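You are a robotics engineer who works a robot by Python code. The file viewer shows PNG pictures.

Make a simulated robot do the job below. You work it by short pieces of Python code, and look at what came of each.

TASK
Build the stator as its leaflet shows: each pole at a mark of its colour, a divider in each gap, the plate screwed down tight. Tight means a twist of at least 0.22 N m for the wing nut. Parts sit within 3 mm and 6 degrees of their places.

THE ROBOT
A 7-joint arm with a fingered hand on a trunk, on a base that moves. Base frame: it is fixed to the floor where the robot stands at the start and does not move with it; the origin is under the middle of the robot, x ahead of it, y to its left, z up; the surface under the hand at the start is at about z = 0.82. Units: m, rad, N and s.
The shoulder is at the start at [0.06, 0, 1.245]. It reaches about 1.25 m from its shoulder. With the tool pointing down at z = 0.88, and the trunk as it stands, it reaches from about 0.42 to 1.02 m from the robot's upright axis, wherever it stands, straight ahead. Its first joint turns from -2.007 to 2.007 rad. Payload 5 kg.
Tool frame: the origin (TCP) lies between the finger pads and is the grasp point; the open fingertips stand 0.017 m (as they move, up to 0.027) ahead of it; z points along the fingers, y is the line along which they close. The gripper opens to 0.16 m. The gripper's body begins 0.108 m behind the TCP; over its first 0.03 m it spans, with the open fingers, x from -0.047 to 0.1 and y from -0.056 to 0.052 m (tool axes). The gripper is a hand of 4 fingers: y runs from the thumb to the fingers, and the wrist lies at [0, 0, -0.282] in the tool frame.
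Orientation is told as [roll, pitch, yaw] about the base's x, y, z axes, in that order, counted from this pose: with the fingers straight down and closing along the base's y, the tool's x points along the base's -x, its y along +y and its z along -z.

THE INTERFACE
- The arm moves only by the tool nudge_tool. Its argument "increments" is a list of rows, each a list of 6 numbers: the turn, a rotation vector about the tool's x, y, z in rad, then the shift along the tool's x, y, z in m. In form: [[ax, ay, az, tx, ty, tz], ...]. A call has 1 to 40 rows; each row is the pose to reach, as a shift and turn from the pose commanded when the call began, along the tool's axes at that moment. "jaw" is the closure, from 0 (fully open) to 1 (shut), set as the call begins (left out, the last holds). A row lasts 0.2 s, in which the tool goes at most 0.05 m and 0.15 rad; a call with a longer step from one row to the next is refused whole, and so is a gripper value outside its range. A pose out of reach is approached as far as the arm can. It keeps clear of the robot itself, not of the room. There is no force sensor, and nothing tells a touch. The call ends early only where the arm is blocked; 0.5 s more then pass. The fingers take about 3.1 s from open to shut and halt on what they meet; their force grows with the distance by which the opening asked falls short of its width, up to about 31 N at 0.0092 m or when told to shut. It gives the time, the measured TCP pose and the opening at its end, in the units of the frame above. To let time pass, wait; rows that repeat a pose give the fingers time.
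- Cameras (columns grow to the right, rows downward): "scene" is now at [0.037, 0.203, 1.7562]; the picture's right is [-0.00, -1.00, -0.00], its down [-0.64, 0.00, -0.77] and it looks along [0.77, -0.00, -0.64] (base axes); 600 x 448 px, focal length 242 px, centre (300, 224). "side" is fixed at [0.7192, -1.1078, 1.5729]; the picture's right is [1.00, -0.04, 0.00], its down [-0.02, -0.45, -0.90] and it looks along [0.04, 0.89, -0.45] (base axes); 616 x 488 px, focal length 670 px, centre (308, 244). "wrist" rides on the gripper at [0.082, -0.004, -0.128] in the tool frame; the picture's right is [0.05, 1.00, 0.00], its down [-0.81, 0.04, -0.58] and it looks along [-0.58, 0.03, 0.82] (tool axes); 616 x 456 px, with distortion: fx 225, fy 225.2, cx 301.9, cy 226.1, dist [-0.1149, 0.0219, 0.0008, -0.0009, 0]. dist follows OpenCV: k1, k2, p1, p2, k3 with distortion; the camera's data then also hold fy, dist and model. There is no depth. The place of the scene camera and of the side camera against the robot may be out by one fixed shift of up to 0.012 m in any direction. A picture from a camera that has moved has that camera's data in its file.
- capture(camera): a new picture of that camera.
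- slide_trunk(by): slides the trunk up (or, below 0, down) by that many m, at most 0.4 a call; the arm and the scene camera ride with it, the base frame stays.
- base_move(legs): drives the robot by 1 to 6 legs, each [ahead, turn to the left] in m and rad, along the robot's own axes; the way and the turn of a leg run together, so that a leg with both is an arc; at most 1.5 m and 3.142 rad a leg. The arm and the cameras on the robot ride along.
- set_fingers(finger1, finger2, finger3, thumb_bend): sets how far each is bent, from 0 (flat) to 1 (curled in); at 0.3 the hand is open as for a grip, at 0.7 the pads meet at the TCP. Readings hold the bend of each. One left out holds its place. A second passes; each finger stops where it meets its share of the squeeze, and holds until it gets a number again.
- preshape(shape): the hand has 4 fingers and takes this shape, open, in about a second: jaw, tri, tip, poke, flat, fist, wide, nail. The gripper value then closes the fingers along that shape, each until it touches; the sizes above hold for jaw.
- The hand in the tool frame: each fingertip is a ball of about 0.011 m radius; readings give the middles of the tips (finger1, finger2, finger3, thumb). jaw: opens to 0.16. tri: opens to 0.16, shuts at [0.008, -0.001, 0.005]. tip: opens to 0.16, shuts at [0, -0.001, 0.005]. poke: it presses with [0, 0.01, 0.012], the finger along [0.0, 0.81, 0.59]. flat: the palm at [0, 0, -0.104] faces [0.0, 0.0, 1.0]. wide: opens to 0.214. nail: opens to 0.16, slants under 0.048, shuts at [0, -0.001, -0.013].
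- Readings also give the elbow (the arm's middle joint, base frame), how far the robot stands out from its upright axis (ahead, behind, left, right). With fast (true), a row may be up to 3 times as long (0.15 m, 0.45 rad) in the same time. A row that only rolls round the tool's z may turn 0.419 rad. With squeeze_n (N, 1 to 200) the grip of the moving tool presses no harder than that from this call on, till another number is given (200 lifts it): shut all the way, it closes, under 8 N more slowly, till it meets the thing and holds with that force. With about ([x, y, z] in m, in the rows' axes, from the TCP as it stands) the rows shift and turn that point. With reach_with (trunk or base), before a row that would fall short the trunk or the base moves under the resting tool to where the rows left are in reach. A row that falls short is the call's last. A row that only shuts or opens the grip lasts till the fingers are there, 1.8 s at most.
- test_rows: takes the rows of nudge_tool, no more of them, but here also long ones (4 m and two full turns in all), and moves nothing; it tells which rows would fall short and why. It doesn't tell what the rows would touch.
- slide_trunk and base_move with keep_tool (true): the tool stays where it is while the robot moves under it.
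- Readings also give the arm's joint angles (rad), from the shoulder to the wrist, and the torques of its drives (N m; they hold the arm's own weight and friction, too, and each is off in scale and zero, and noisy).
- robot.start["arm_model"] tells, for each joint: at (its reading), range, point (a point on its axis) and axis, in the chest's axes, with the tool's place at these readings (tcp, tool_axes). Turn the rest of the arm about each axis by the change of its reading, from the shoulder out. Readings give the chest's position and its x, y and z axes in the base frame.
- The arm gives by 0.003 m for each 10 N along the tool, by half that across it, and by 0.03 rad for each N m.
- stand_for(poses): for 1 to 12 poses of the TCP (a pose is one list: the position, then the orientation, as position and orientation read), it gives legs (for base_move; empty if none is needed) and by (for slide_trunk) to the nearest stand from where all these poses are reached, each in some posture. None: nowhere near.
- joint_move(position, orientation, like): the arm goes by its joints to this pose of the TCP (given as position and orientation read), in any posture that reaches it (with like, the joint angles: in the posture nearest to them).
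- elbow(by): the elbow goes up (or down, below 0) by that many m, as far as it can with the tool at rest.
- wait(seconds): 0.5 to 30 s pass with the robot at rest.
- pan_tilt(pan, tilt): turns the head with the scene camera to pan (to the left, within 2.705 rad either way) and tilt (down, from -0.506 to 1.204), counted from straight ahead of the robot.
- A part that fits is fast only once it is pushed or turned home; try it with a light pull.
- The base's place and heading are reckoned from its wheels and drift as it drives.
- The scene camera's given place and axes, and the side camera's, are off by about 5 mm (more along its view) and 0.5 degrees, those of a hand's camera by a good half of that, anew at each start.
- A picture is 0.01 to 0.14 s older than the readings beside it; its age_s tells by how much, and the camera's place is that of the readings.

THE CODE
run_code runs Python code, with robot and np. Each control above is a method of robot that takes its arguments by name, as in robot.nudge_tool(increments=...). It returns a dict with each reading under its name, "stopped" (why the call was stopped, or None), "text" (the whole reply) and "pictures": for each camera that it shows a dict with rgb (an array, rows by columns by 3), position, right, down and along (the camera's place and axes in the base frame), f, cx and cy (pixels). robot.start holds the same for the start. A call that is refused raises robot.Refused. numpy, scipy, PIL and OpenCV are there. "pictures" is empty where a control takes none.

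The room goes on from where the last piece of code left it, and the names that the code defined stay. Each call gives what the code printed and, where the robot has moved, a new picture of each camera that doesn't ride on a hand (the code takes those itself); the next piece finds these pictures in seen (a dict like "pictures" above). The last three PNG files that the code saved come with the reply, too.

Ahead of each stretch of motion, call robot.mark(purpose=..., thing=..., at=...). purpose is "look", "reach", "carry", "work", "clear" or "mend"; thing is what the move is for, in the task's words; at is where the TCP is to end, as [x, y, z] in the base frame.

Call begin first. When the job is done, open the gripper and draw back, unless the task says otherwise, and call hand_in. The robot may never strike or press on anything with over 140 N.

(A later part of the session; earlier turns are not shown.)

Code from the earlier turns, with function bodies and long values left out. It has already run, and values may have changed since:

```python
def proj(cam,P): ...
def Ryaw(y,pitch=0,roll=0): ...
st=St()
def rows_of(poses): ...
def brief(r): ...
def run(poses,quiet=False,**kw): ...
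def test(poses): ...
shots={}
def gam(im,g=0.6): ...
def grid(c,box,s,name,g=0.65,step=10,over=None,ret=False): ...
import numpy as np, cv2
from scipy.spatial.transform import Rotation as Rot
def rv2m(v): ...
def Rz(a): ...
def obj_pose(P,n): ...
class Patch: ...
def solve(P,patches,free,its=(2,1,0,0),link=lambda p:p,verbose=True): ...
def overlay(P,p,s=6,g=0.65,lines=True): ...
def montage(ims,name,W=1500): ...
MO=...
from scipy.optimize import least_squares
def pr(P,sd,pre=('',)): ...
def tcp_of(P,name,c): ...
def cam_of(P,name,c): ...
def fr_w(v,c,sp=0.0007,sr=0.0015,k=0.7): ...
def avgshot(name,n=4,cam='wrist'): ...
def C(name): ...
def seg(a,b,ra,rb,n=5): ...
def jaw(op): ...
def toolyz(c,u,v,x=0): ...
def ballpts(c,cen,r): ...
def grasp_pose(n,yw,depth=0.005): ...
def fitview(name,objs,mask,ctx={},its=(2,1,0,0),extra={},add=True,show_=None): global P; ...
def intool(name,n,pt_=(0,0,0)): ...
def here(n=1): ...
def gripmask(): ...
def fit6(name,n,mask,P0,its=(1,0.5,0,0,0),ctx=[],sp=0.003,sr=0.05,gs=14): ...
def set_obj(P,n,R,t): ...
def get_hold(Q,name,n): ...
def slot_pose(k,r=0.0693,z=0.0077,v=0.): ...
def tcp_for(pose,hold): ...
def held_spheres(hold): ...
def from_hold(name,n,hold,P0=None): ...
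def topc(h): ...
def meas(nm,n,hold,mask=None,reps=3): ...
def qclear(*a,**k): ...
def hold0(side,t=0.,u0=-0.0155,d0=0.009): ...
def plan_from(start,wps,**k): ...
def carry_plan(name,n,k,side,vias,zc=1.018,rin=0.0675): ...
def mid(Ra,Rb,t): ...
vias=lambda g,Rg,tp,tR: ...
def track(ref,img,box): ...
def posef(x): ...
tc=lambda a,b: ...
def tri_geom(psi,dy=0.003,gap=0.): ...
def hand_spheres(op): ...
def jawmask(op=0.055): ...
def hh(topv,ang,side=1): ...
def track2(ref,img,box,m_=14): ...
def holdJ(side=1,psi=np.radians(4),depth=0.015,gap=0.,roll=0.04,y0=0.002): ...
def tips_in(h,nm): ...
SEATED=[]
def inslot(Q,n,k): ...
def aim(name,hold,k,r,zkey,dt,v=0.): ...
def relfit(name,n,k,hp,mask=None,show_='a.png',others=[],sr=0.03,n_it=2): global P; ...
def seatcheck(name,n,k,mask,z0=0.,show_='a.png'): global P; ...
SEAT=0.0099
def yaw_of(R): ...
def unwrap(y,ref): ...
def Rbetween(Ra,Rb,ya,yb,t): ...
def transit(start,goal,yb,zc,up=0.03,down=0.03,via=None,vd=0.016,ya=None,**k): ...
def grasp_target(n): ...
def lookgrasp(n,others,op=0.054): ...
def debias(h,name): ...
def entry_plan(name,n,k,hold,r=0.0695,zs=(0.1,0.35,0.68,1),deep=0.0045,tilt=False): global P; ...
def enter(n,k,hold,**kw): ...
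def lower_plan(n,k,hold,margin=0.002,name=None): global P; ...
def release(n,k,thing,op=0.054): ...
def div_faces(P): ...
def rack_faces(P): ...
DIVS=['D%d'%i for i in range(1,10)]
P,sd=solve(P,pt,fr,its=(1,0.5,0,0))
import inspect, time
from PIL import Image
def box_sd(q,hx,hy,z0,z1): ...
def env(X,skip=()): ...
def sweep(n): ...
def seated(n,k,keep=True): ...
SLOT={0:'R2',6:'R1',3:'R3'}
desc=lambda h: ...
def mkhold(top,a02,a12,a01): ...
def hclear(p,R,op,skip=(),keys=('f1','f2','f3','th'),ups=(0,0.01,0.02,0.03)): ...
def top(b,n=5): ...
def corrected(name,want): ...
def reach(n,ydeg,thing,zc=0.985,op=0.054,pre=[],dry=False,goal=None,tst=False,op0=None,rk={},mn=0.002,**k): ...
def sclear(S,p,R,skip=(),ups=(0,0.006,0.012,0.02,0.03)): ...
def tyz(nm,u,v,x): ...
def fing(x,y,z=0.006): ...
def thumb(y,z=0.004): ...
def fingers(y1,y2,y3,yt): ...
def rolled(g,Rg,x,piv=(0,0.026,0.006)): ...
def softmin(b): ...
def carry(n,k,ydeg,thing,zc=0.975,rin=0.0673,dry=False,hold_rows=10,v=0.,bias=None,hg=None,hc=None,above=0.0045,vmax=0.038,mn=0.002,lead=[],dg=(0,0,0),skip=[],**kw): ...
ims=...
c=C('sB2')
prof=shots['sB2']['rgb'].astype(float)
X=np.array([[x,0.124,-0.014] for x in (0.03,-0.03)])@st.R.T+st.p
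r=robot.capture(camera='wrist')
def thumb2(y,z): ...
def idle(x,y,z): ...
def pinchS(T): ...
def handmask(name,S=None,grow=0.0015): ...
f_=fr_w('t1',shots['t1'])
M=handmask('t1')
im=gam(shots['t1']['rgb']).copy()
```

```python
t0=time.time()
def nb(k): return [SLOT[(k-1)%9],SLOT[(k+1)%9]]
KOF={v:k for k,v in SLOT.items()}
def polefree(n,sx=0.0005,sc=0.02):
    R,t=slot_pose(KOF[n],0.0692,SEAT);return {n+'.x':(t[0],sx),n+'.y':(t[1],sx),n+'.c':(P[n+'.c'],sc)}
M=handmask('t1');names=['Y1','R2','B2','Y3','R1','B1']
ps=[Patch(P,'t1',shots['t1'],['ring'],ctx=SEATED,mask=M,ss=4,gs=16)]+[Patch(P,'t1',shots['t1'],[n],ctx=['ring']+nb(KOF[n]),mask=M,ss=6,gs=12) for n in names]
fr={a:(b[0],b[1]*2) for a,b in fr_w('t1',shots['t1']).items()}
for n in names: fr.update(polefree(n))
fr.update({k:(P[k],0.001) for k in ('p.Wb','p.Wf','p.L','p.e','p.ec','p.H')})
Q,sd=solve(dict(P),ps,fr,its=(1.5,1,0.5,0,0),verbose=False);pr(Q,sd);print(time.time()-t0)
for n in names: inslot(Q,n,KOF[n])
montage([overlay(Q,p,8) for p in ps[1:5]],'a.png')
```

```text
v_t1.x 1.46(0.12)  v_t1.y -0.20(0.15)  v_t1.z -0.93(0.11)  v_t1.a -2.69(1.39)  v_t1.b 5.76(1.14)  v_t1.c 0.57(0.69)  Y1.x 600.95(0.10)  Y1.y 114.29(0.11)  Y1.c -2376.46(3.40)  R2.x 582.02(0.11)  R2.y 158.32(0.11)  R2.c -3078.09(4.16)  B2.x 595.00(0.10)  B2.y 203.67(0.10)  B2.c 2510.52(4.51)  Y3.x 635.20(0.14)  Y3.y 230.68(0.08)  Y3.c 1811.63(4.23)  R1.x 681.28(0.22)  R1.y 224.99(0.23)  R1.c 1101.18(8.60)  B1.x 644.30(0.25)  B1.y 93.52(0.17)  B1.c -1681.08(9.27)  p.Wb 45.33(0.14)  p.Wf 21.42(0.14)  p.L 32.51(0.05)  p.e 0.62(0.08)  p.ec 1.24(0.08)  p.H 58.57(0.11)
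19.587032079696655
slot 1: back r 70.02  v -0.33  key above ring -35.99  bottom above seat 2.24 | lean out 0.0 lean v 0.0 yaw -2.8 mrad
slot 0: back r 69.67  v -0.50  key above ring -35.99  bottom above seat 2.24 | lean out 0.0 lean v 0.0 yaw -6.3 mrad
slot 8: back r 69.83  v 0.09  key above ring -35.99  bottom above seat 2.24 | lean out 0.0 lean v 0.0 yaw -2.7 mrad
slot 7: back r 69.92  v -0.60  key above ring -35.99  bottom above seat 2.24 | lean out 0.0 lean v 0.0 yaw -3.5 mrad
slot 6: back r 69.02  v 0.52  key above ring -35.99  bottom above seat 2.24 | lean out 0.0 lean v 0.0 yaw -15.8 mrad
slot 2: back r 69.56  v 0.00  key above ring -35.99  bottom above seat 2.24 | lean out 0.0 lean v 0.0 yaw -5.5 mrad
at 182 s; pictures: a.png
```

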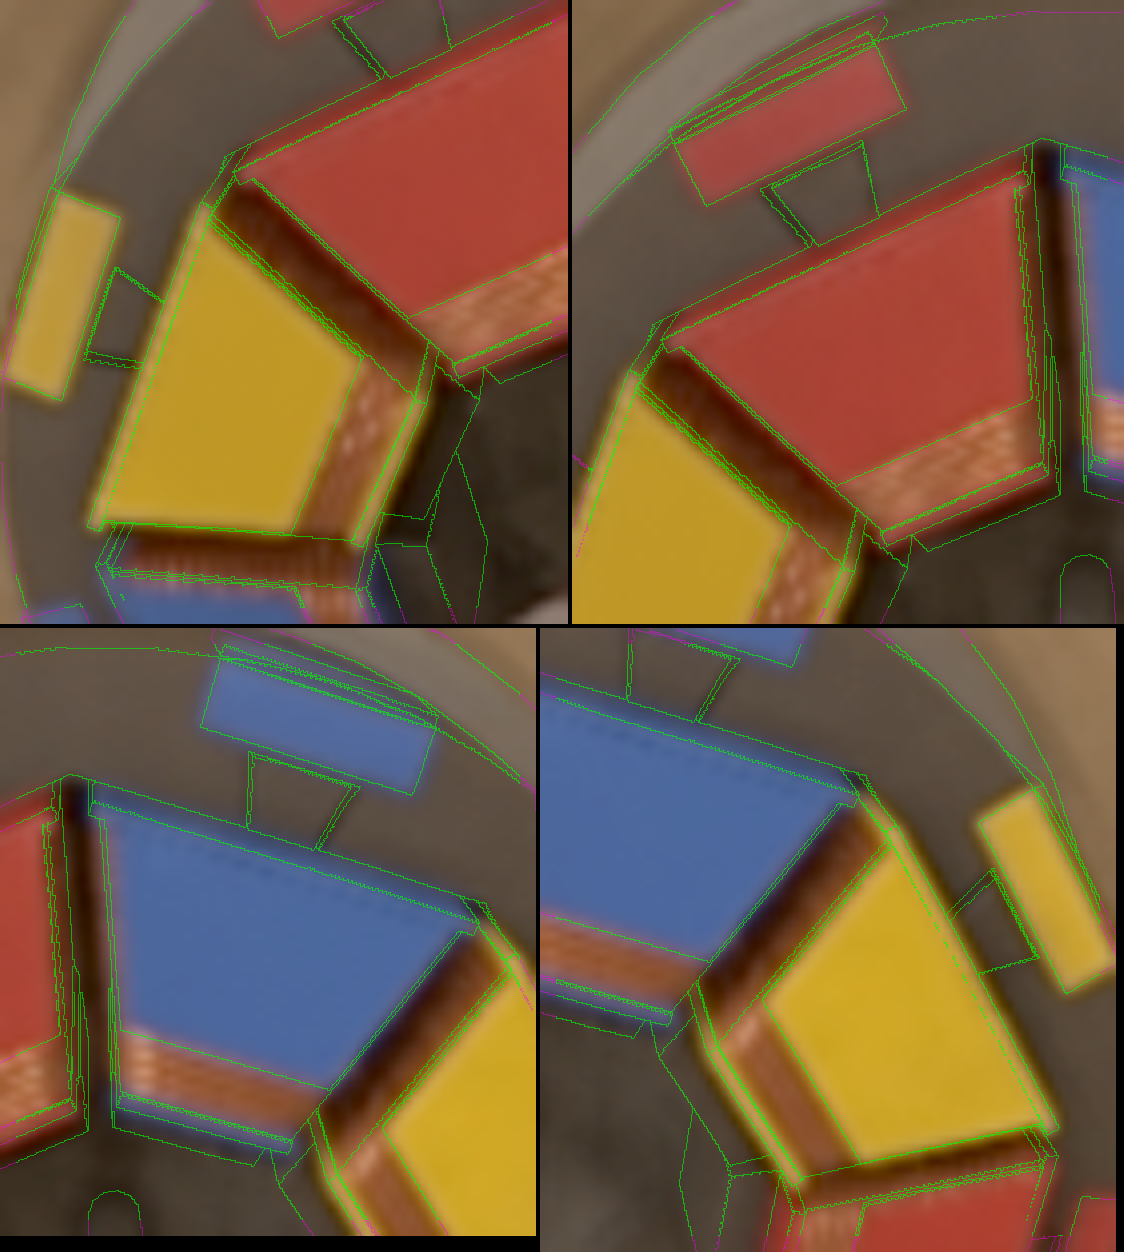

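```python
P=Q
for n in ('R3','Y2','B3'):
    R,t=slot_pose(KOF[n],0.0696,SEAT);P[n+'.x'],P[n+'.y']=t[:2]
def dhold(tau,f2=(0.0145,0.006),d=0.005,off=0.0100):
    n=np.array([0,np.cos(tau),np.sin(tau)]);z=np.array([0,np.sin(tau),-np.cos(tau)]);R=np.c_[[-1,0,0],n,z]
    return R,np.array([0,f2[0],f2[1]])-n*off-z*(P['d.H']-d)
def pclear(poses,S,skip=(),held=None,top_=6,start=None,quiet=False):
    S=dict(S);best={}
    if held is not None: S['held']=np.array(held)
    pp=[start or (st.p,st.R)]+list(poses);dense=[]
    for (p0,Ra),(p1,Rb) in zip(pp,pp[1:]):
        rv=Rot.from_matrix(Ra.T@Rb).as_rotvec();dense+=[(p0+(p1-p0)*t,Ra@rv2m(rv*t)) for t in (0.25,0.5,0.75,1)]
    for k,s in S.items():
        X=np.vstack([s[:,:3]@R.T+p for p,R in dense]);rr=np.tile(s[:,3],len(dense))
        for o,d in env(X,skip).items(): i=np.argmin(d-rr);best[k+'-'+o]=((d-rr)[i],i//len(s)//4)
    b=sorted(best.items(),key=lambda a:a[1][0])[:top_]
    if not quiet: print('clear:',', '.join('%s %.1f@%d'%(k,v[0]*1e3,v[1]) for k,v in b),'| rows',len(poses))
    return b[0][1][0]
TAU=0.32
TPRE=[[0.03,0.088,0.003],[0,0.018,0.006],[-0.03,0.088,0.003],[0,-0.0125,0.0037]]
def pregrasp(n,T,tau,c=0.0015,d=0.005): 
    h=dhold(tau,f2=T[1][1:],d=d,off=0.011+c);R,t=obj_pose(P,n);Ru=Rz(P[n+'.c']);topc_=R@[0,0,P['d.H']]+t
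    return tcp_for((Ru,topc_-[0,0,P['d.H']]),h)
g=pregrasp('D9',TPRE,TAU);print(g,top(sclear(pinchS(TPRE),*g),8))
goal=(g[0]+[0,0,0.017]-[0.0,0.001,-0.0005],g[1]);print(top(sclear(pinchS(TPRE),*goal),4),top(sclear(pinchS(st.last['fingertips']),*goal),4))
pl,yb=transit((st.p,st.R),goal,0.07,0.985,up=0.0001,down=0.02);pclear(pl,pinchS(st.last['fingertips']));test(pl)
def gap_pose(j,z,r=0.0555):
    a=P['ring.c']+(j+0.5)*2*np.pi/9;t=np.array([P['ring.x']+r*np.cos(a),P['ring.y']+r*np.sin(a),P['zb']+z]);y=(a+np.pi/2)%np.pi-np.pi/2
    return Rz(y),t
HD=dhold(TAU)
for j in range(9):
    p,R=tcp_for(gap_pose(j,0.0715),HD);print(j,round(np.degrees(yaw_of(gap_pose(j,0)[0]@Ryaw(0)))),robot.test_rows(increments=rows_of([(p,R)]))['text'][:60].replace('\n',' '))
```

```text
(array([ 0.895 , -0.2299,  0.8989]), array([[-0.9969, -0.0749, -0.0248],
       [-0.0789,  0.9463,  0.3136],
       [ 0.    ,  0.3146, -0.9492]])) f2-D8 0.1, f2-D9 1.5, th-D9 4.0, f3-D6 12.9, f1-D6 13.7, f3-D7 20.5, f1-D7 21.1, th-rack 24.9
th-D9 5.7, f2-D9 5.8, f2-D8 9.5, f3-D6 28.7 th-D9 4.4, f2-D8 6.7, f2-D9 10.3, f1-D6 29.0
clear: th-D9 4.4@16, f2-D8 6.7@16, f2-D9 10.3@16, f2-stud 18.0@2, th-stud 22.4@1, f1-D6 29.0@16 | rows 17
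17 every row is in reach
fingertips at the last pose, as now bent (base frame): [[0.86, -0.149, 0.941], [0.894, -0.207, 0.917], [0.919, -0.145, 0.94], [0.897, -0.238, 0.911]]
0 24 every row is in reach fingertips at the last pose, as now be
1 64 every row is in reach fingertips at the last pose, as now be
2 -76 every row is in reach fingertips at the last pose, as now be
3 -36 every row is in reach fingertips at the last pose, as now be
4 4 every row is in reach fingertips at the last pose, as now be
5 44 every row is in reach fingertips at the last pose, as now be
6 84 every row is in reach fingertips at the last pose, as now be
7 -56 every row is in reach fingertips at the last pose, as now be
8 -16 every row is in reach fingertips at the last pose, as now be
at 182 s; pictures: scene, side
```

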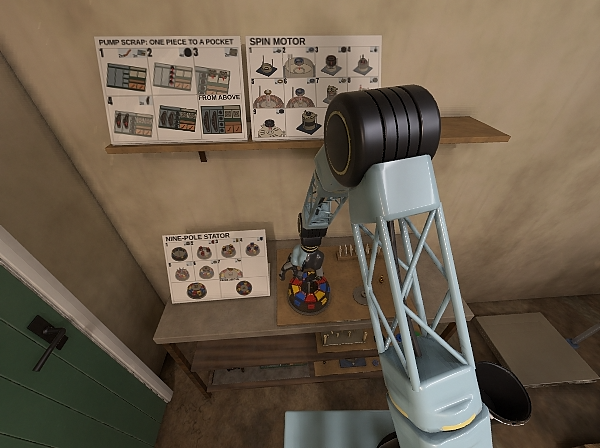

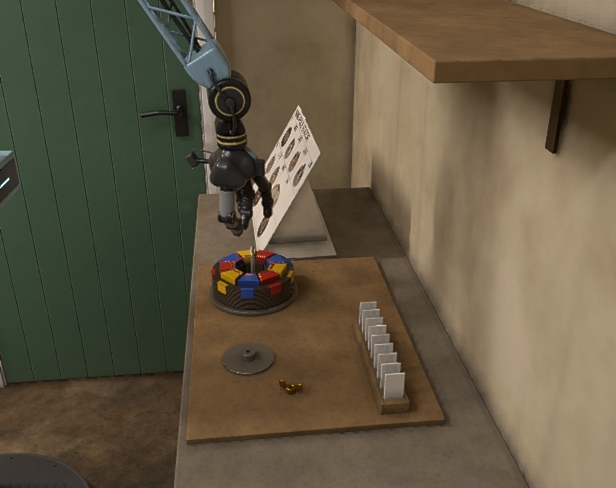

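```python
robot.mark(purpose='reach',thing='divider',at=[float(a) for a in g[0]])
run(pl,squeeze_n=8);st.yaw=yb
r=robot.set_fingers(finger2=0.665,thumb_bend=0.705);st.last=r;brief(r)
avgshot('gD9',6)
def dfree(n,sx=0.002,sa=0.02):
    for k in 'zab': P.setdefault(n+'.'+k,0.)
    return {n+'.x':(None,sx),n+'.y':(None,sx),n+'.c':(None,sa),n+'.a':(None,sa),n+'.b':(None,0.01)}
def lookrack(name,n,others,show_='a.png',extra={}):
    global P
    c=shots[name];f_=fr_w(name,c);P.update({a:b[0] for a,b in f_.items()});M=handmask(name)
    fr={a:(b[0],b[1]*1.5) for a,b in f_.items()};fr.update(dfree(n));fr.update(extra)
    for o in others: fr.update(dfree(o,0.0007,0.015))
    ps=[Patch(P,name,c,[o],ctx=['rack']+[d for d in INRACK if d!=o],mask=M,ss=6,gs=12) for o in [n]+others]
    P,sd=solve(P,ps,fr,its=(2,1.5,1,0.5,0,0),verbose=False);pr(P,sd)
    if show_: montage([overlay(P,p,7) for p in ps if p.ok]+[np.array(grid(c,(230,110,420,280),4,None,step=0,ret=True))],show_)
INRACK=list(DIVS)
lookrack('gD9','D9',['D8','D7'])
```

```text
t 186.1 pos [0.8954, -0.2298, 0.9154] ori [0.321, 0.003, 0.077] err mm [ 0.4  1.1 -1. ] rot [ 0.0008  0.0031 -0.002 ] open 0.1115 stopped None
  q [0.435, 1.22, 0.176, 0.888, 0.136, 1.183, -2.07] tau [-1.51, -55.62, 1.28, -11.44, 1.07, 0.02, 0.4]
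  tips [[0.0295, 0.1137, -0.0068], [-0.0007, 0.0232, 0.0064], [-0.0305, 0.1169, -0.009], [0.0003, -0.0098, 0.0023]] bend [0.11, 0.64, 0.08, 0.72]
t 187.0 pos [0.8957, -0.2297, 0.915] ori [0.321, 0.003, 0.077] err mm [ 0.7  1.2 -1.4] rot [ 0.0008  0.0031 -0.002 ] open 0.1186 stopped None
  q [0.433, 1.222, 0.176, 0.887, 0.136, 1.183, -2.07] tau [-0.91, -55.63, 1.56, -11.82, 1.0, -0.11, 0.43]
  tips [[0.0298, 0.1171, -0.0088], [0.0006, 0.0185, 0.0058], [-0.0305, 0.1169, -0.009], [0.0004, -0.012, 0.0036]] bend [0.08, 0.66, 0.08, 0.7]
v_gD9.x 0.35(0.48)  v_gD9.y 0.44(0.48)  v_gD9.z -0.47(0.35)  v_gD9.a -0.04(2.16)  v_gD9.b 2.77(2.12)  v_gD9.c 0.21(2.18)  D9.x 894.91(0.52)  D9.y -225.23(0.50)  D9.c 74.88(5.57)  D9.a -25.50(4.47)  D9.b -7.92(5.19)  D8.x 892.80(0.46)  D8.y -196.74(0.48)  D8.c 74.52(8.05)  D8.a -17.84(5.71)  D8.b -6.02(4.98)  D7.x 890.80(0.46)  D7.y -168.33(0.47)  D7.c 68.11(5.71)  D7.a -11.41(5.52)  D7.b -9.40(3.91)
at 187 s; pictures: scene, side, a.png
```

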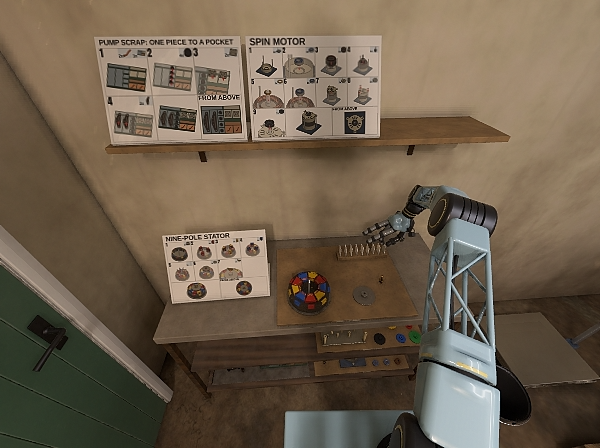

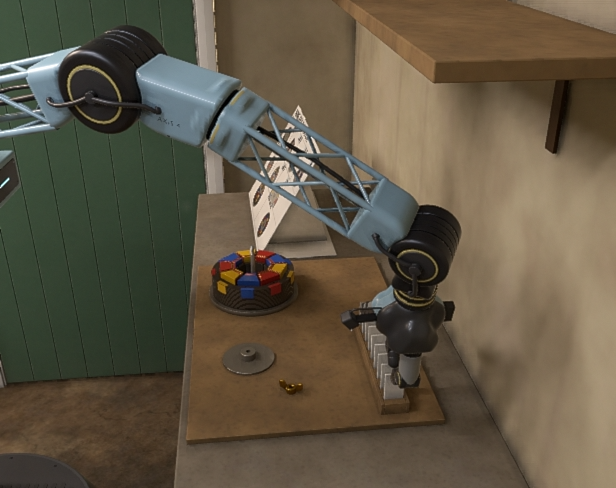

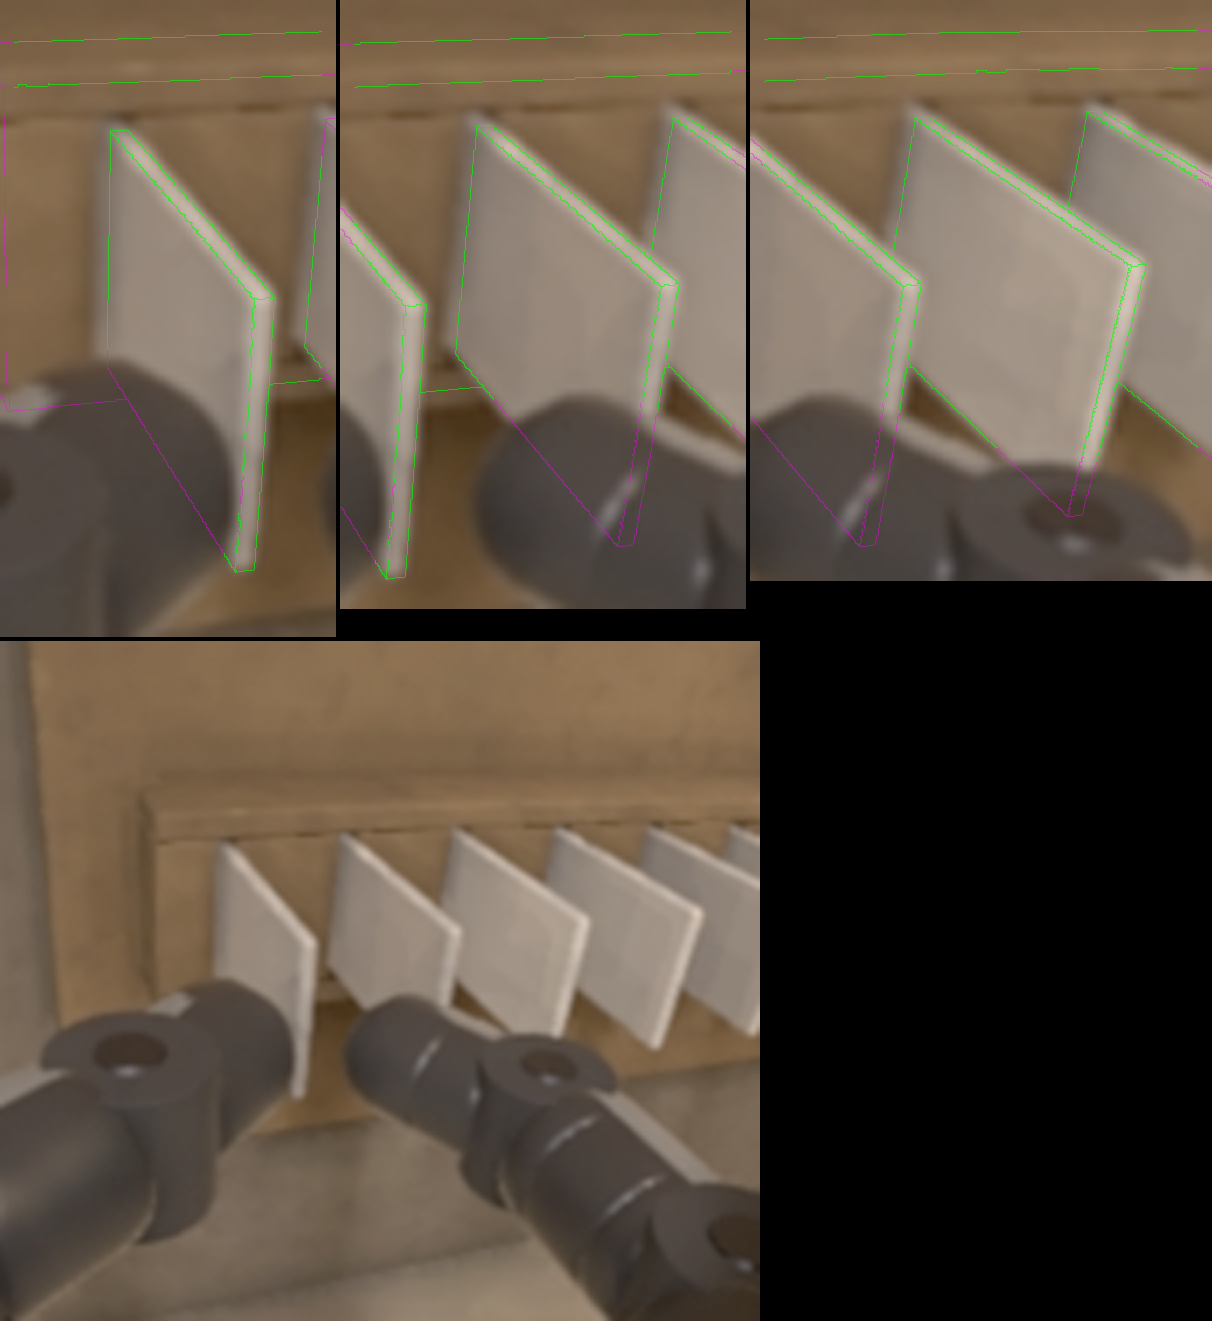

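```python
t0=time.time()
V={'gD9':(handmask('gD9'),['D9','D8','D7','D6','D5']),'gR3':(jawmask(0.054),['D9','D8','D7']),'gB3':(jawmask(0.046),['D1','D2'])}
fr={};ps=[]
for nm,(M,ds) in V.items():
    fr.update({a:(b[0],b[1]*1.5) for a,b in fr_w(nm,shots[nm]).items()})
    for d in ds:
        fr.update(dfree(d,0.002,0.03));fr[d+'.b']=(0,0.003);ps.append(Patch(P,nm,shots[nm],[d],ctx=['rack']+[e for e in DIVS if e!=d],mask=M,ss=5,gs=12))
P['k.h']=0.016
fr.update({'d.H':(P['d.H'],0.002),'d.w':(P['d.w'],0.002),'d.t':(0.002,0.0005),'k.h':(0.016,0.003),'k.w':(0.044,0.003),'rack.x':(None,0.002),'rack.c':(None,0.01)})
Q,sd=solve(dict(P),ps,fr,its=(1.5,1,0.5,0,0),verbose=False);pr(Q,sd);print(time.time()-t0)
montage([overlay(Q,p,6) for p in ps if p.ok],'a.png')
```

```text
v_gD9.x 0.30(0.58)  v_gD9.y -1.16(0.59)  v_gD9.z 2.44(0.23)  v_gD9.a 0.65(1.81)  v_gD9.b 4.92(1.65)  v_gD9.c 1.49(1.93)  D9.x 896.05(0.59)  D9.y -225.94(0.59)  D9.c 82.72(3.76)  D9.a -30.19(3.08)  D9.b -2.24(2.12)  D8.x 893.57(0.59)  D8.y -197.14(0.60)  D8.c 66.63(4.90)  D8.a -21.80(3.72)  D8.b 2.78(2.32)  D7.x 891.89(0.59)  D7.y -167.24(0.60)  D7.c 69.09(3.33)  D7.a -6.10(3.62)  D7.b -4.38(2.35)  D6.x 889.51(0.60)  D6.y -139.41(0.68)  D6.c 74.95(5.13)  D6.a -18.05(5.99)  D6.b -1.81(2.44)  D5.x 887.63(0.62)  D5.y -111.00(0.76)  D5.c 75.22(8.02)  D5.a -38.62(8.53)  D5.b -1.95(2.43)  v_gR3.x 0.22(0.58)  v_gR3.y 0.74(0.59)  v_gR3.z -0.02(0.36)  v_gR3.a 2.18(2.02)  v_gR3.b -0.83(1.95)  v_gR3.c 0.89(1.93)  v_gB3.x -2.34(0.85)  v_gB3.y 1.67(0.85)  v_gB3.z 3.33(0.37)  v_gB3.a 0.96(2.19)  v_gB3.b -1.63(2.14)  v_gB3.c -0.27(2.22)  D1.x 881.57(0.90)  D1.y -1.22(0.86)  D1.c 70.72(3.00)  D1.a -29.64(2.74)  D1.b 0.01(2.81)  D2.x 883.96(0.89)  D2.y -29.83(0.86)  D2.c 75.50(3.51)  D2.a -26.83(2.84)  D2.b -0.69(2.90)  d.H 68.42(0.05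)  d.w 33.08(0.06)  d.t 2.54(0.04)  k.h 16.00(3.00)  k.w 44.00(3.00)  rack.x 886.20(2.00)  rack.c 72.00(10.00)
5.300131797790527
at 187 s; pictures: a.png
```

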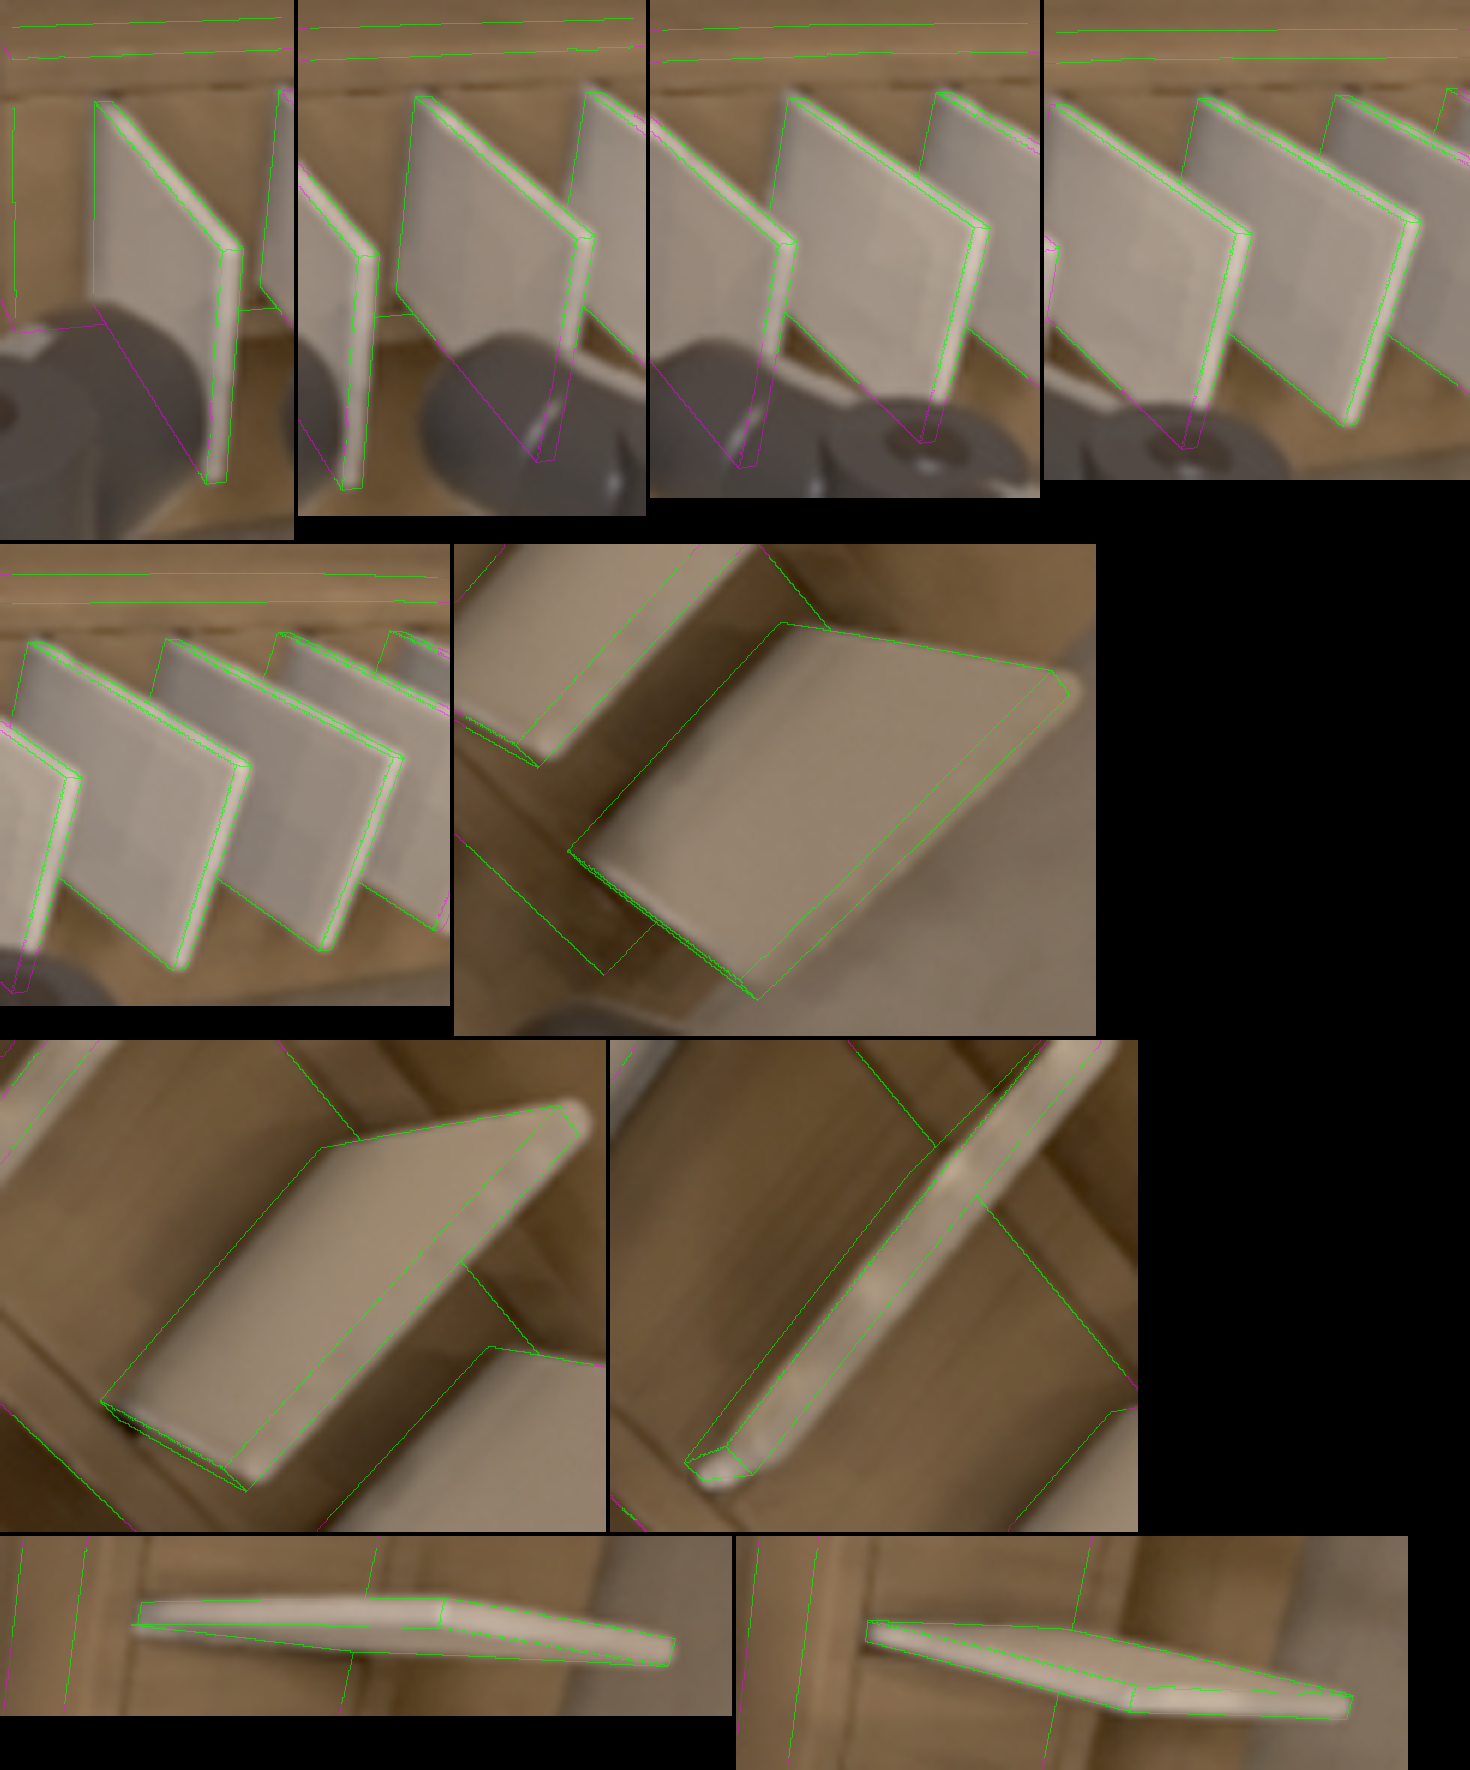

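```python
for kh in (0.015,0.014,0.013,0.012):
    P2=dict(P);P2['k.h']=kh;fr={};ps=[]
    for nm,(M,ds) in V.items():
        fr.update({a:(b[0],b[1]*1.5) for a,b in fr_w(nm,shots[nm]).items()})
        for d in ds:
            fr.update(dfree(d,0.002,0.03));fr[d+'.b']=(0,0.003);ps.append(Patch(P2,nm,shots[nm],[d],ctx=['rack']+[e for e in DIVS if e!=d],mask=M,ss=5,gs=12))
    fr.update({'d.H':(P['d.H'],0.002),'d.w':(P['d.w'],0.002),'d.t':(0.0022,0.0005)})
    Q,sd=solve(P2,ps,fr,its=(2,1.5,1.5,1,1,0.5,0.5,0,0),verbose=False)
    print(kh,{k:round(float(Q[k]*1e3),2) for k in ['v_gD9.z','v_gR3.z','v_gB3.z','d.H','d.w','d.t','D9.x','D9.y','D9.a','D8.a','D7.a','D6.a','D1.a']},[round(float(p.sc),1) for p in ps if hasattr(p,'sc')])
    if kh==0.013: montage([overlay(Q,p,6) for p in ps if p.ok],'a.png');Q13=Q
```

```text
0.015 {'v_gD9.z': 6.43, 'v_gR3.z': 2.92, 'v_gB3.z': 5.13, 'd.H': 68.28, 'd.w': 34.09, 'd.t': 2.54, 'D9.x': 897.3, 'D9.y': -227.12, 'D9.a': -37.02, 'D8.a': -30.0, 'D7.a': -20.12, 'D6.a': -20.98, 'D1.a': -28.6} [3.6, 3.5, 3.1, 3.3, 3.4, 2.3, 2.7, 3.6, 3.6, 3.7]
0.014 {'v_gD9.z': 7.38, 'v_gR3.z': 3.58, 'v_gB3.z': 4.9, 'd.H': 68.19, 'd.w': 34.32, 'd.t': 2.54, 'D9.x': 897.62, 'D9.y': -227.38, 'D9.a': -37.26, 'D8.a': -29.9, 'D7.a': -19.18, 'D6.a': -15.03, 'D1.a': -28.39} [3.5, 3.5, 3.3, 3.2, 3.4, 2.4, 2.6, 3.8, 3.9, 3.9]
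0.013 {'v_gD9.z': 7.8, 'v_gR3.z': 3.2, 'v_gB3.z': 4.75, 'd.H': 68.41, 'd.w': 34.3, 'd.t': 2.54, 'D9.x': 897.72, 'D9.y': -227.01, 'D9.a': -34.8, 'D8.a': -27.87, 'D7.a': -23.08, 'D6.a': -20.0, 'D1.a': -29.34} [3.9, 3.6, 3.9, 3.6, 3.4, 2.7, 3.2, 6.3, 4.0, 4.1]
0.012 {'v_gD9.z': 8.11, 'v_gR3.z': 2.48, 'v_gB3.z': 4.81, 'd.H': 68.12, 'd.w': 34.43, 'd.t': 2.6, 'D9.x': 897.6, 'D9.y': -226.96, 'D9.a': -35.01, 'D8.a': -29.55, 'D7.a': -23.51, 'D6.a': -15.11, 'D1.a': -28.92} [3.7, 3.6, 3.9, 3.5, 3.5, 3.0, 3.4, 8.2, 4.0, 4.1]
at 187 s; pictures: a.png
```

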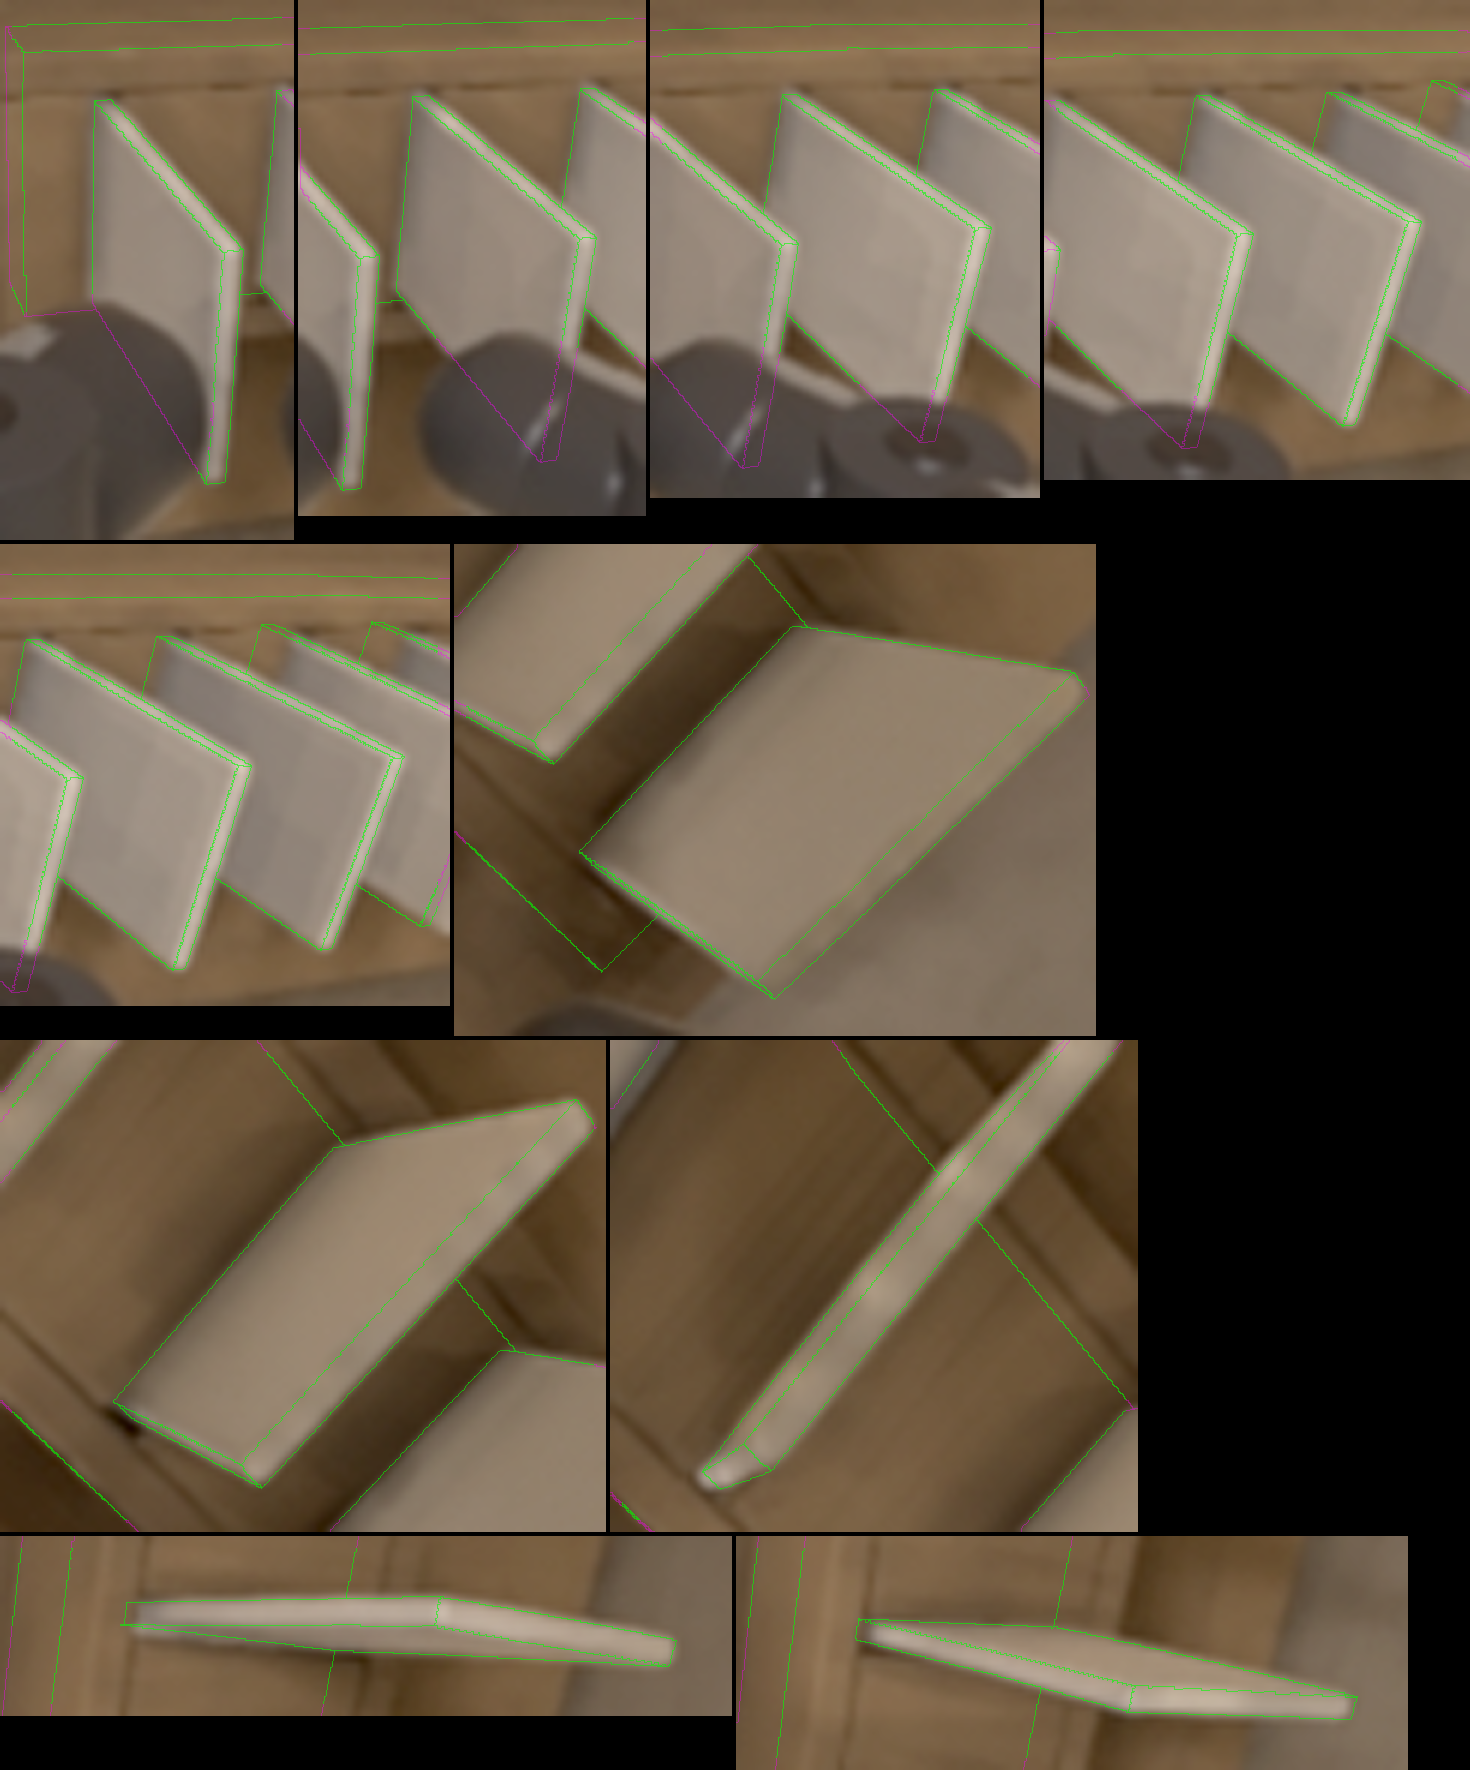

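```python
from scipy.ndimage import map_coordinates, gaussian_filter
from scipy.spatial import ConvexHull
CORN=np.array([[x,y,z] for x in (-1,1) for y in (-1,1) for z in (0,1)],float)
def dpts(Q,n,L):
    R,t=obj_pose(Q,n);return (L*[Q['d.w']/2,Q['d.t']/2,Q['d.H']])@R.T+t
def white(c): a=c['rgb'].astype(float);return gaussian_filter(0.15*a[...,0]+0.25*a[...,1]+0.6*a[...,2],0.5)
def inhull(uv,poly): return np.array([cv2.pointPolygonTest(poly.astype(np.float32),(float(a),float(b)),True) for a,b in uv])
def esamples(Q,nm,n,M,zmin=-1,occ=(),rng=3.,gmin=5,img=None):
    c=cam_of(Q,nm,shots[nm]);uv=proj(c,dpts(Q,n,CORN));hv=ConvexHull(uv).vertices;cen=uv.mean(0);out=[];W=white(shots[nm]) if img is None else img
    for a,b in zip(hv,np.roll(hv,-1)):
        ln=np.linalg.norm(uv[a]-uv[b]);m=max(1,int(ln/1.5));s=(np.arange(m)+0.5)/m
        if ln>6: s=s[(s*ln>1.5)&((1-s)*ln>1.5)]
        L=CORN[a]+(CORN[b]-CORN[a])*s[:,None];X=dpts(Q,n,L);q=proj(c,X);e=(uv[b]-uv[a])/ln;nr=np.array([e[1],-e[0]]);nr*=np.sign(nr@(uv[a]-cen))
        ok=(X[:,2]>zmin)&(q[:,0]>5)&(q[:,0]<610)&(q[:,1]>5)&(q[:,1]<450)
        for o in occ:
            po=proj(c,dpts(Q,o,CORN));po=po[ConvexHull(po).vertices]
            if np.linalg.norm(dpts(Q,o,CORN).mean(0)-c['position'])<np.linalg.norm(dpts(Q,n,CORN).mean(0)-c['position']): ok&=inhull(q,po)<-3
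            else: ok&=np.abs(inhull(q,po))>3
        for l,p in zip(L[ok],q[ok]):
            ii=np.round(np.array([p+nr*k for k in (-1,0,1.5)])).astype(int)
            if not M[ii[:,1],ii[:,0]].all(): continue
            ts=np.arange(-rng-0.5,rng+0.51,0.25);pp=p+ts[:,None]*nr;v=map_coordinates(W,[pp[:,1],pp[:,0]],order=3,prefilter=False);g=(v[:-4]-v[4:]);tt=ts[2:-2];i=np.argmax(g*np.exp(-tt**2/(2*(rng*1.2)**2)))
            if 0<i<len(g)-1 and g[i]>gmin:
                while 0<i<len(g)-1 and max(g[i-1],g[i+1])>g[i]: i+=1 if g[i+1]>g[i-1] else -1
                if not 0<i<len(g)-1: continue
                dd=0.25*(g[i-1]-g[i+1])/(2*(g[i-1]-2*g[i]+g[i+1])-1e-9);out.append((l,p+nr*(tt[i]+dd),nr,min(1,g[i]/20)*(1.5 if ln<6 else 1)))
    return [np.array(a) for a in zip(*out)] if out else None
def efit(Q,obs,fr,rngs=(4,3,2,1.5,1.5),sig=0.35,extra=None):
    Q=dict(Q);keys=list(fr);mu=np.array([Q[k] if fr[k][0] is None else fr[k][0] for k in keys],float);sd=np.array([fr[k][1] for k in keys]);Q.setdefault('e.b',0.)
    for rng in rngs:
        Sx=[(o,esamples(Q,o['v'],o['n'],o['M'],o.get('zmin',-1),o.get('occ',()),rng)) for o in obs];Sx=[a for a in Sx if a[1] is not None]
        def res(x,parts=False):
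            Z=dict(Q);Z.update(zip(keys,mu+x*sd));cams={o['v']:cam_of(Z,o['v'],shots[o['v']]) for o,_ in Sx}
            rr=[(((proj(cams[o['v']],dpts(Z,o['n'],s[0]))-s[1])*s[2]).sum(1)+Z['e.b'],s[3]) for o,s in Sx]
            if parts: return rr
            r=np.concatenate([a for a,_ in rr]);w=np.concatenate([b for _,b in rr]);k=0.5 if rng<2.5 else 1.
            return np.r_[np.sign(r)*np.sqrt(np.log1p((r/k)**2))*k/sig*np.sqrt(w)*0.6,x,extra(Z) if extra else []]
        r=least_squares(res,(np.array([Q[k] for k in keys])-mu)/sd,diff_step=None,max_nfev=8);Q.update(zip(keys,mu+r.x*sd))
    s=np.sqrt(np.diag(np.linalg.inv(r.jac.T@r.jac)))*sd;rr=res(r.x,True)
    return Q,dict(zip(keys,s)),[(o,s_,a[0]) for (o,s_),a in zip(Sx,rr)]
def eshow(Q,o,s_,sc=7,pad=8):
    c=cam_of(Q,o['v'],shots[o['v']]);uv=proj(c,dpts(Q,o['n'],CORN));x0,y0=np.maximum(uv.min(0)-pad,0).astype(int);x1,y1=np.minimum(uv.max(0)+pad,[616,456]).astype(int)
    im=cv2.resize(gam(shots[o['v']]['rgb'],0.65)[y0:y1,x0:x1],None,fx=sc,fy=sc,interpolation=cv2.INTER_CUBIC);f=lambda p:tuple(int(round(a)) for a in (p-[x0,y0]+0.5)*sc-0.5)
    for i in range(8):
        for j in range(i):
            if (CORN[i]!=CORN[j]).sum()==1: cv2.line(im,f(uv[i]),f(uv[j]),(0,200,0),1)
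    for p in s_[1]: cv2.circle(im,f(p),1,(255,0,0),-1)
    return im
t0=time.time();ALL=np.ones((456,616),bool)
V={'gD9':(handmask('gD9'),['D9','D8','D7','D6','D5']),'gR3':(jawmask(0.054),['D9','D8','D7']),'gB3':(jawmask(0.046),['D1','D2']),'p1':(MO,DIVS),'gY3':(jawmask(0.054),['D1','D2'])}
obs=[dict(v=nm,n=d,M=M,zmin=P['zb']+0.021,occ=[e for e in DIVS if e!=d and abs(int(e[1])-int(d[1]))<3]) for nm,(M,ds) in V.items() for d in ds]
fr={'d.H':(0.069,0.003),'d.w':(0.033,0.002),'d.t':(0.002,0.0005),'e.b':(0.2,0.2)};P['e.b']=0.2
for nm in V: fr.update({'v_%s.%s'%(nm,k):(P['v_%s.%s'%(nm,k)],0.0007 if k in 'xy' else 0.0004 if k=='z' else 0.002) for k in 'xyzabc'})
for d in DIVS: fr.update(dfree(d,0.002,0.03));fr[d+'.b']=(0,0.003)
Q,sd,out=efit(P,obs,fr);pr(Q,sd);print(time.time()-t0,[(o['v'],o['n'],len(r),round(float(np.median(np.abs(r))),2)) for o,s,r in out])
montage([eshow(Q,o,s,5) for o,s,r in out],'a.png')
```

```text
d.H 69.60(0.45)  d.w 32.42(0.17)  d.t 2.60(0.13)  e.b 33.60(76.40)  v_gD9.x 1.22(0.40)  v_gD9.y 0.72(0.49)  v_gD9.z -0.25(0.32)  v_gD9.a -0.06(1.70)  v_gD9.b 2.99(1.86)  v_gD9.c -0.30(1.88)  v_gR3.x -1.33(0.40)  v_gR3.y 0.17(0.35)  v_gR3.z -0.56(0.33)  v_gR3.a -1.60(1.89)  v_gR3.b -8.13(1.83)  v_gR3.c 4.02(1.84)  v_gB3.x -1.65(0.52)  v_gB3.y 1.51(0.43)  v_gB3.z 0.03(0.36)  v_gB3.a 5.51(1.87)  v_gB3.b -2.01(1.97)  v_gB3.c -2.18(1.86)  v_p1.x 2.98(0.51)  v_p1.y 1.37(0.42)  v_p1.z -0.22(0.34)  v_p1.a -1.34(1.71)  v_p1.b -0.51(1.71)  v_p1.c -0.84(1.67)  v_gY3.x 0.81(0.63)  v_gY3.y 1.81(0.52)  v_gY3.z -0.49(0.40)  v_gY3.a 2.24(1.97)  v_gY3.b 1.39(1.91)  v_gY3.c -0.63(1.57)  D1.x 878.15(0.63)  D1.y -1.91(0.50)  D1.c 72.68(3.57)  D1.a -25.69(3.19)  D1.b -0.24(2.96)  D2.x 880.53(0.60)  D2.y -29.43(0.44)  D2.c 72.67(3.18)  D2.a -21.86(3.08)  D2.b -0.45(2.93)  D3.x 882.06(1.01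)  D3.y -57.80(0.74)  D3.c 70.17(11.36)  D3.a -24.18(10.92)  D3.b -0.15(2.99)  D4.x 884.50(1.05)  D4.y -85.96(0.67)  D4.c 61.30(10.66)  D4.a -32.55(10.01)  D4.b -0.02(2.99)  D5.x 886.42(0.50)  D5.y -113.84(0.56)  D5.c 62.16(9.22)  D5.a -36.31(8.51)  D5.b -0.49(2.87)  D6.x 888.35(0.48)  D6.y -141.54(0.54)  D6.c 77.31(8.40)  D6.a -20.10(7.81)  D6.b -0.20(2.85)  D7.x 890.53(0.47)  D7.y -169.52(0.38)  D7.c 69.79(3.59)  D7.a -22.81(3.43)  D7.b -0.05(2.87)  D8.x 892.58(0.45)  D8.y -197.55(0.41)  D8.c 70.49(3.93)  D8.a -21.81(4.25)  D8.b 0.51(2.55)  D9.x 894.52(0.46)  D9.y -225.54(0.48)  D9.c 85.32(7.38)  D9.a -24.08(5.30)  D9.b -0.15(2.57)
13.36558747291565 [('gD9', 'D9', 37, 0.08), ('gD9', 'D8', 28, 0.07), ('gD9', 'D7', 32, 0.04), ('gD9', 'D6', 40, 0.08), ('gD9', 'D5', 39, 0.09), ('gR3', 'D9', 55, 0.1), ('gR3', 'D8', 74, 0.06), ('gR3', 'D7', 75, 0.07), ('gB3', 'D1', 86, 0.07), ('gB3', 'D2', 78, 0.08), ('p1', 'D1', 40, 0.11), ('p1', 'D2', 39, 0.13), ('p1', 'D3', 39, 0.11), ('p1', 'D4', 37, 0.09), ('p1', 'D5', 37, 0.09), ('p1', 'D6', 37, 0.1), ('p1', 'D7', 37, 0.1), ('p1', 'D8', 34, 0.11), ('p1', 'D9', 29, 0.08), ('gY3', 'D1', 44, 0.17), ('gY3', 'D2', 74, 0.1)]
at 187 s; pictures: a.png
```

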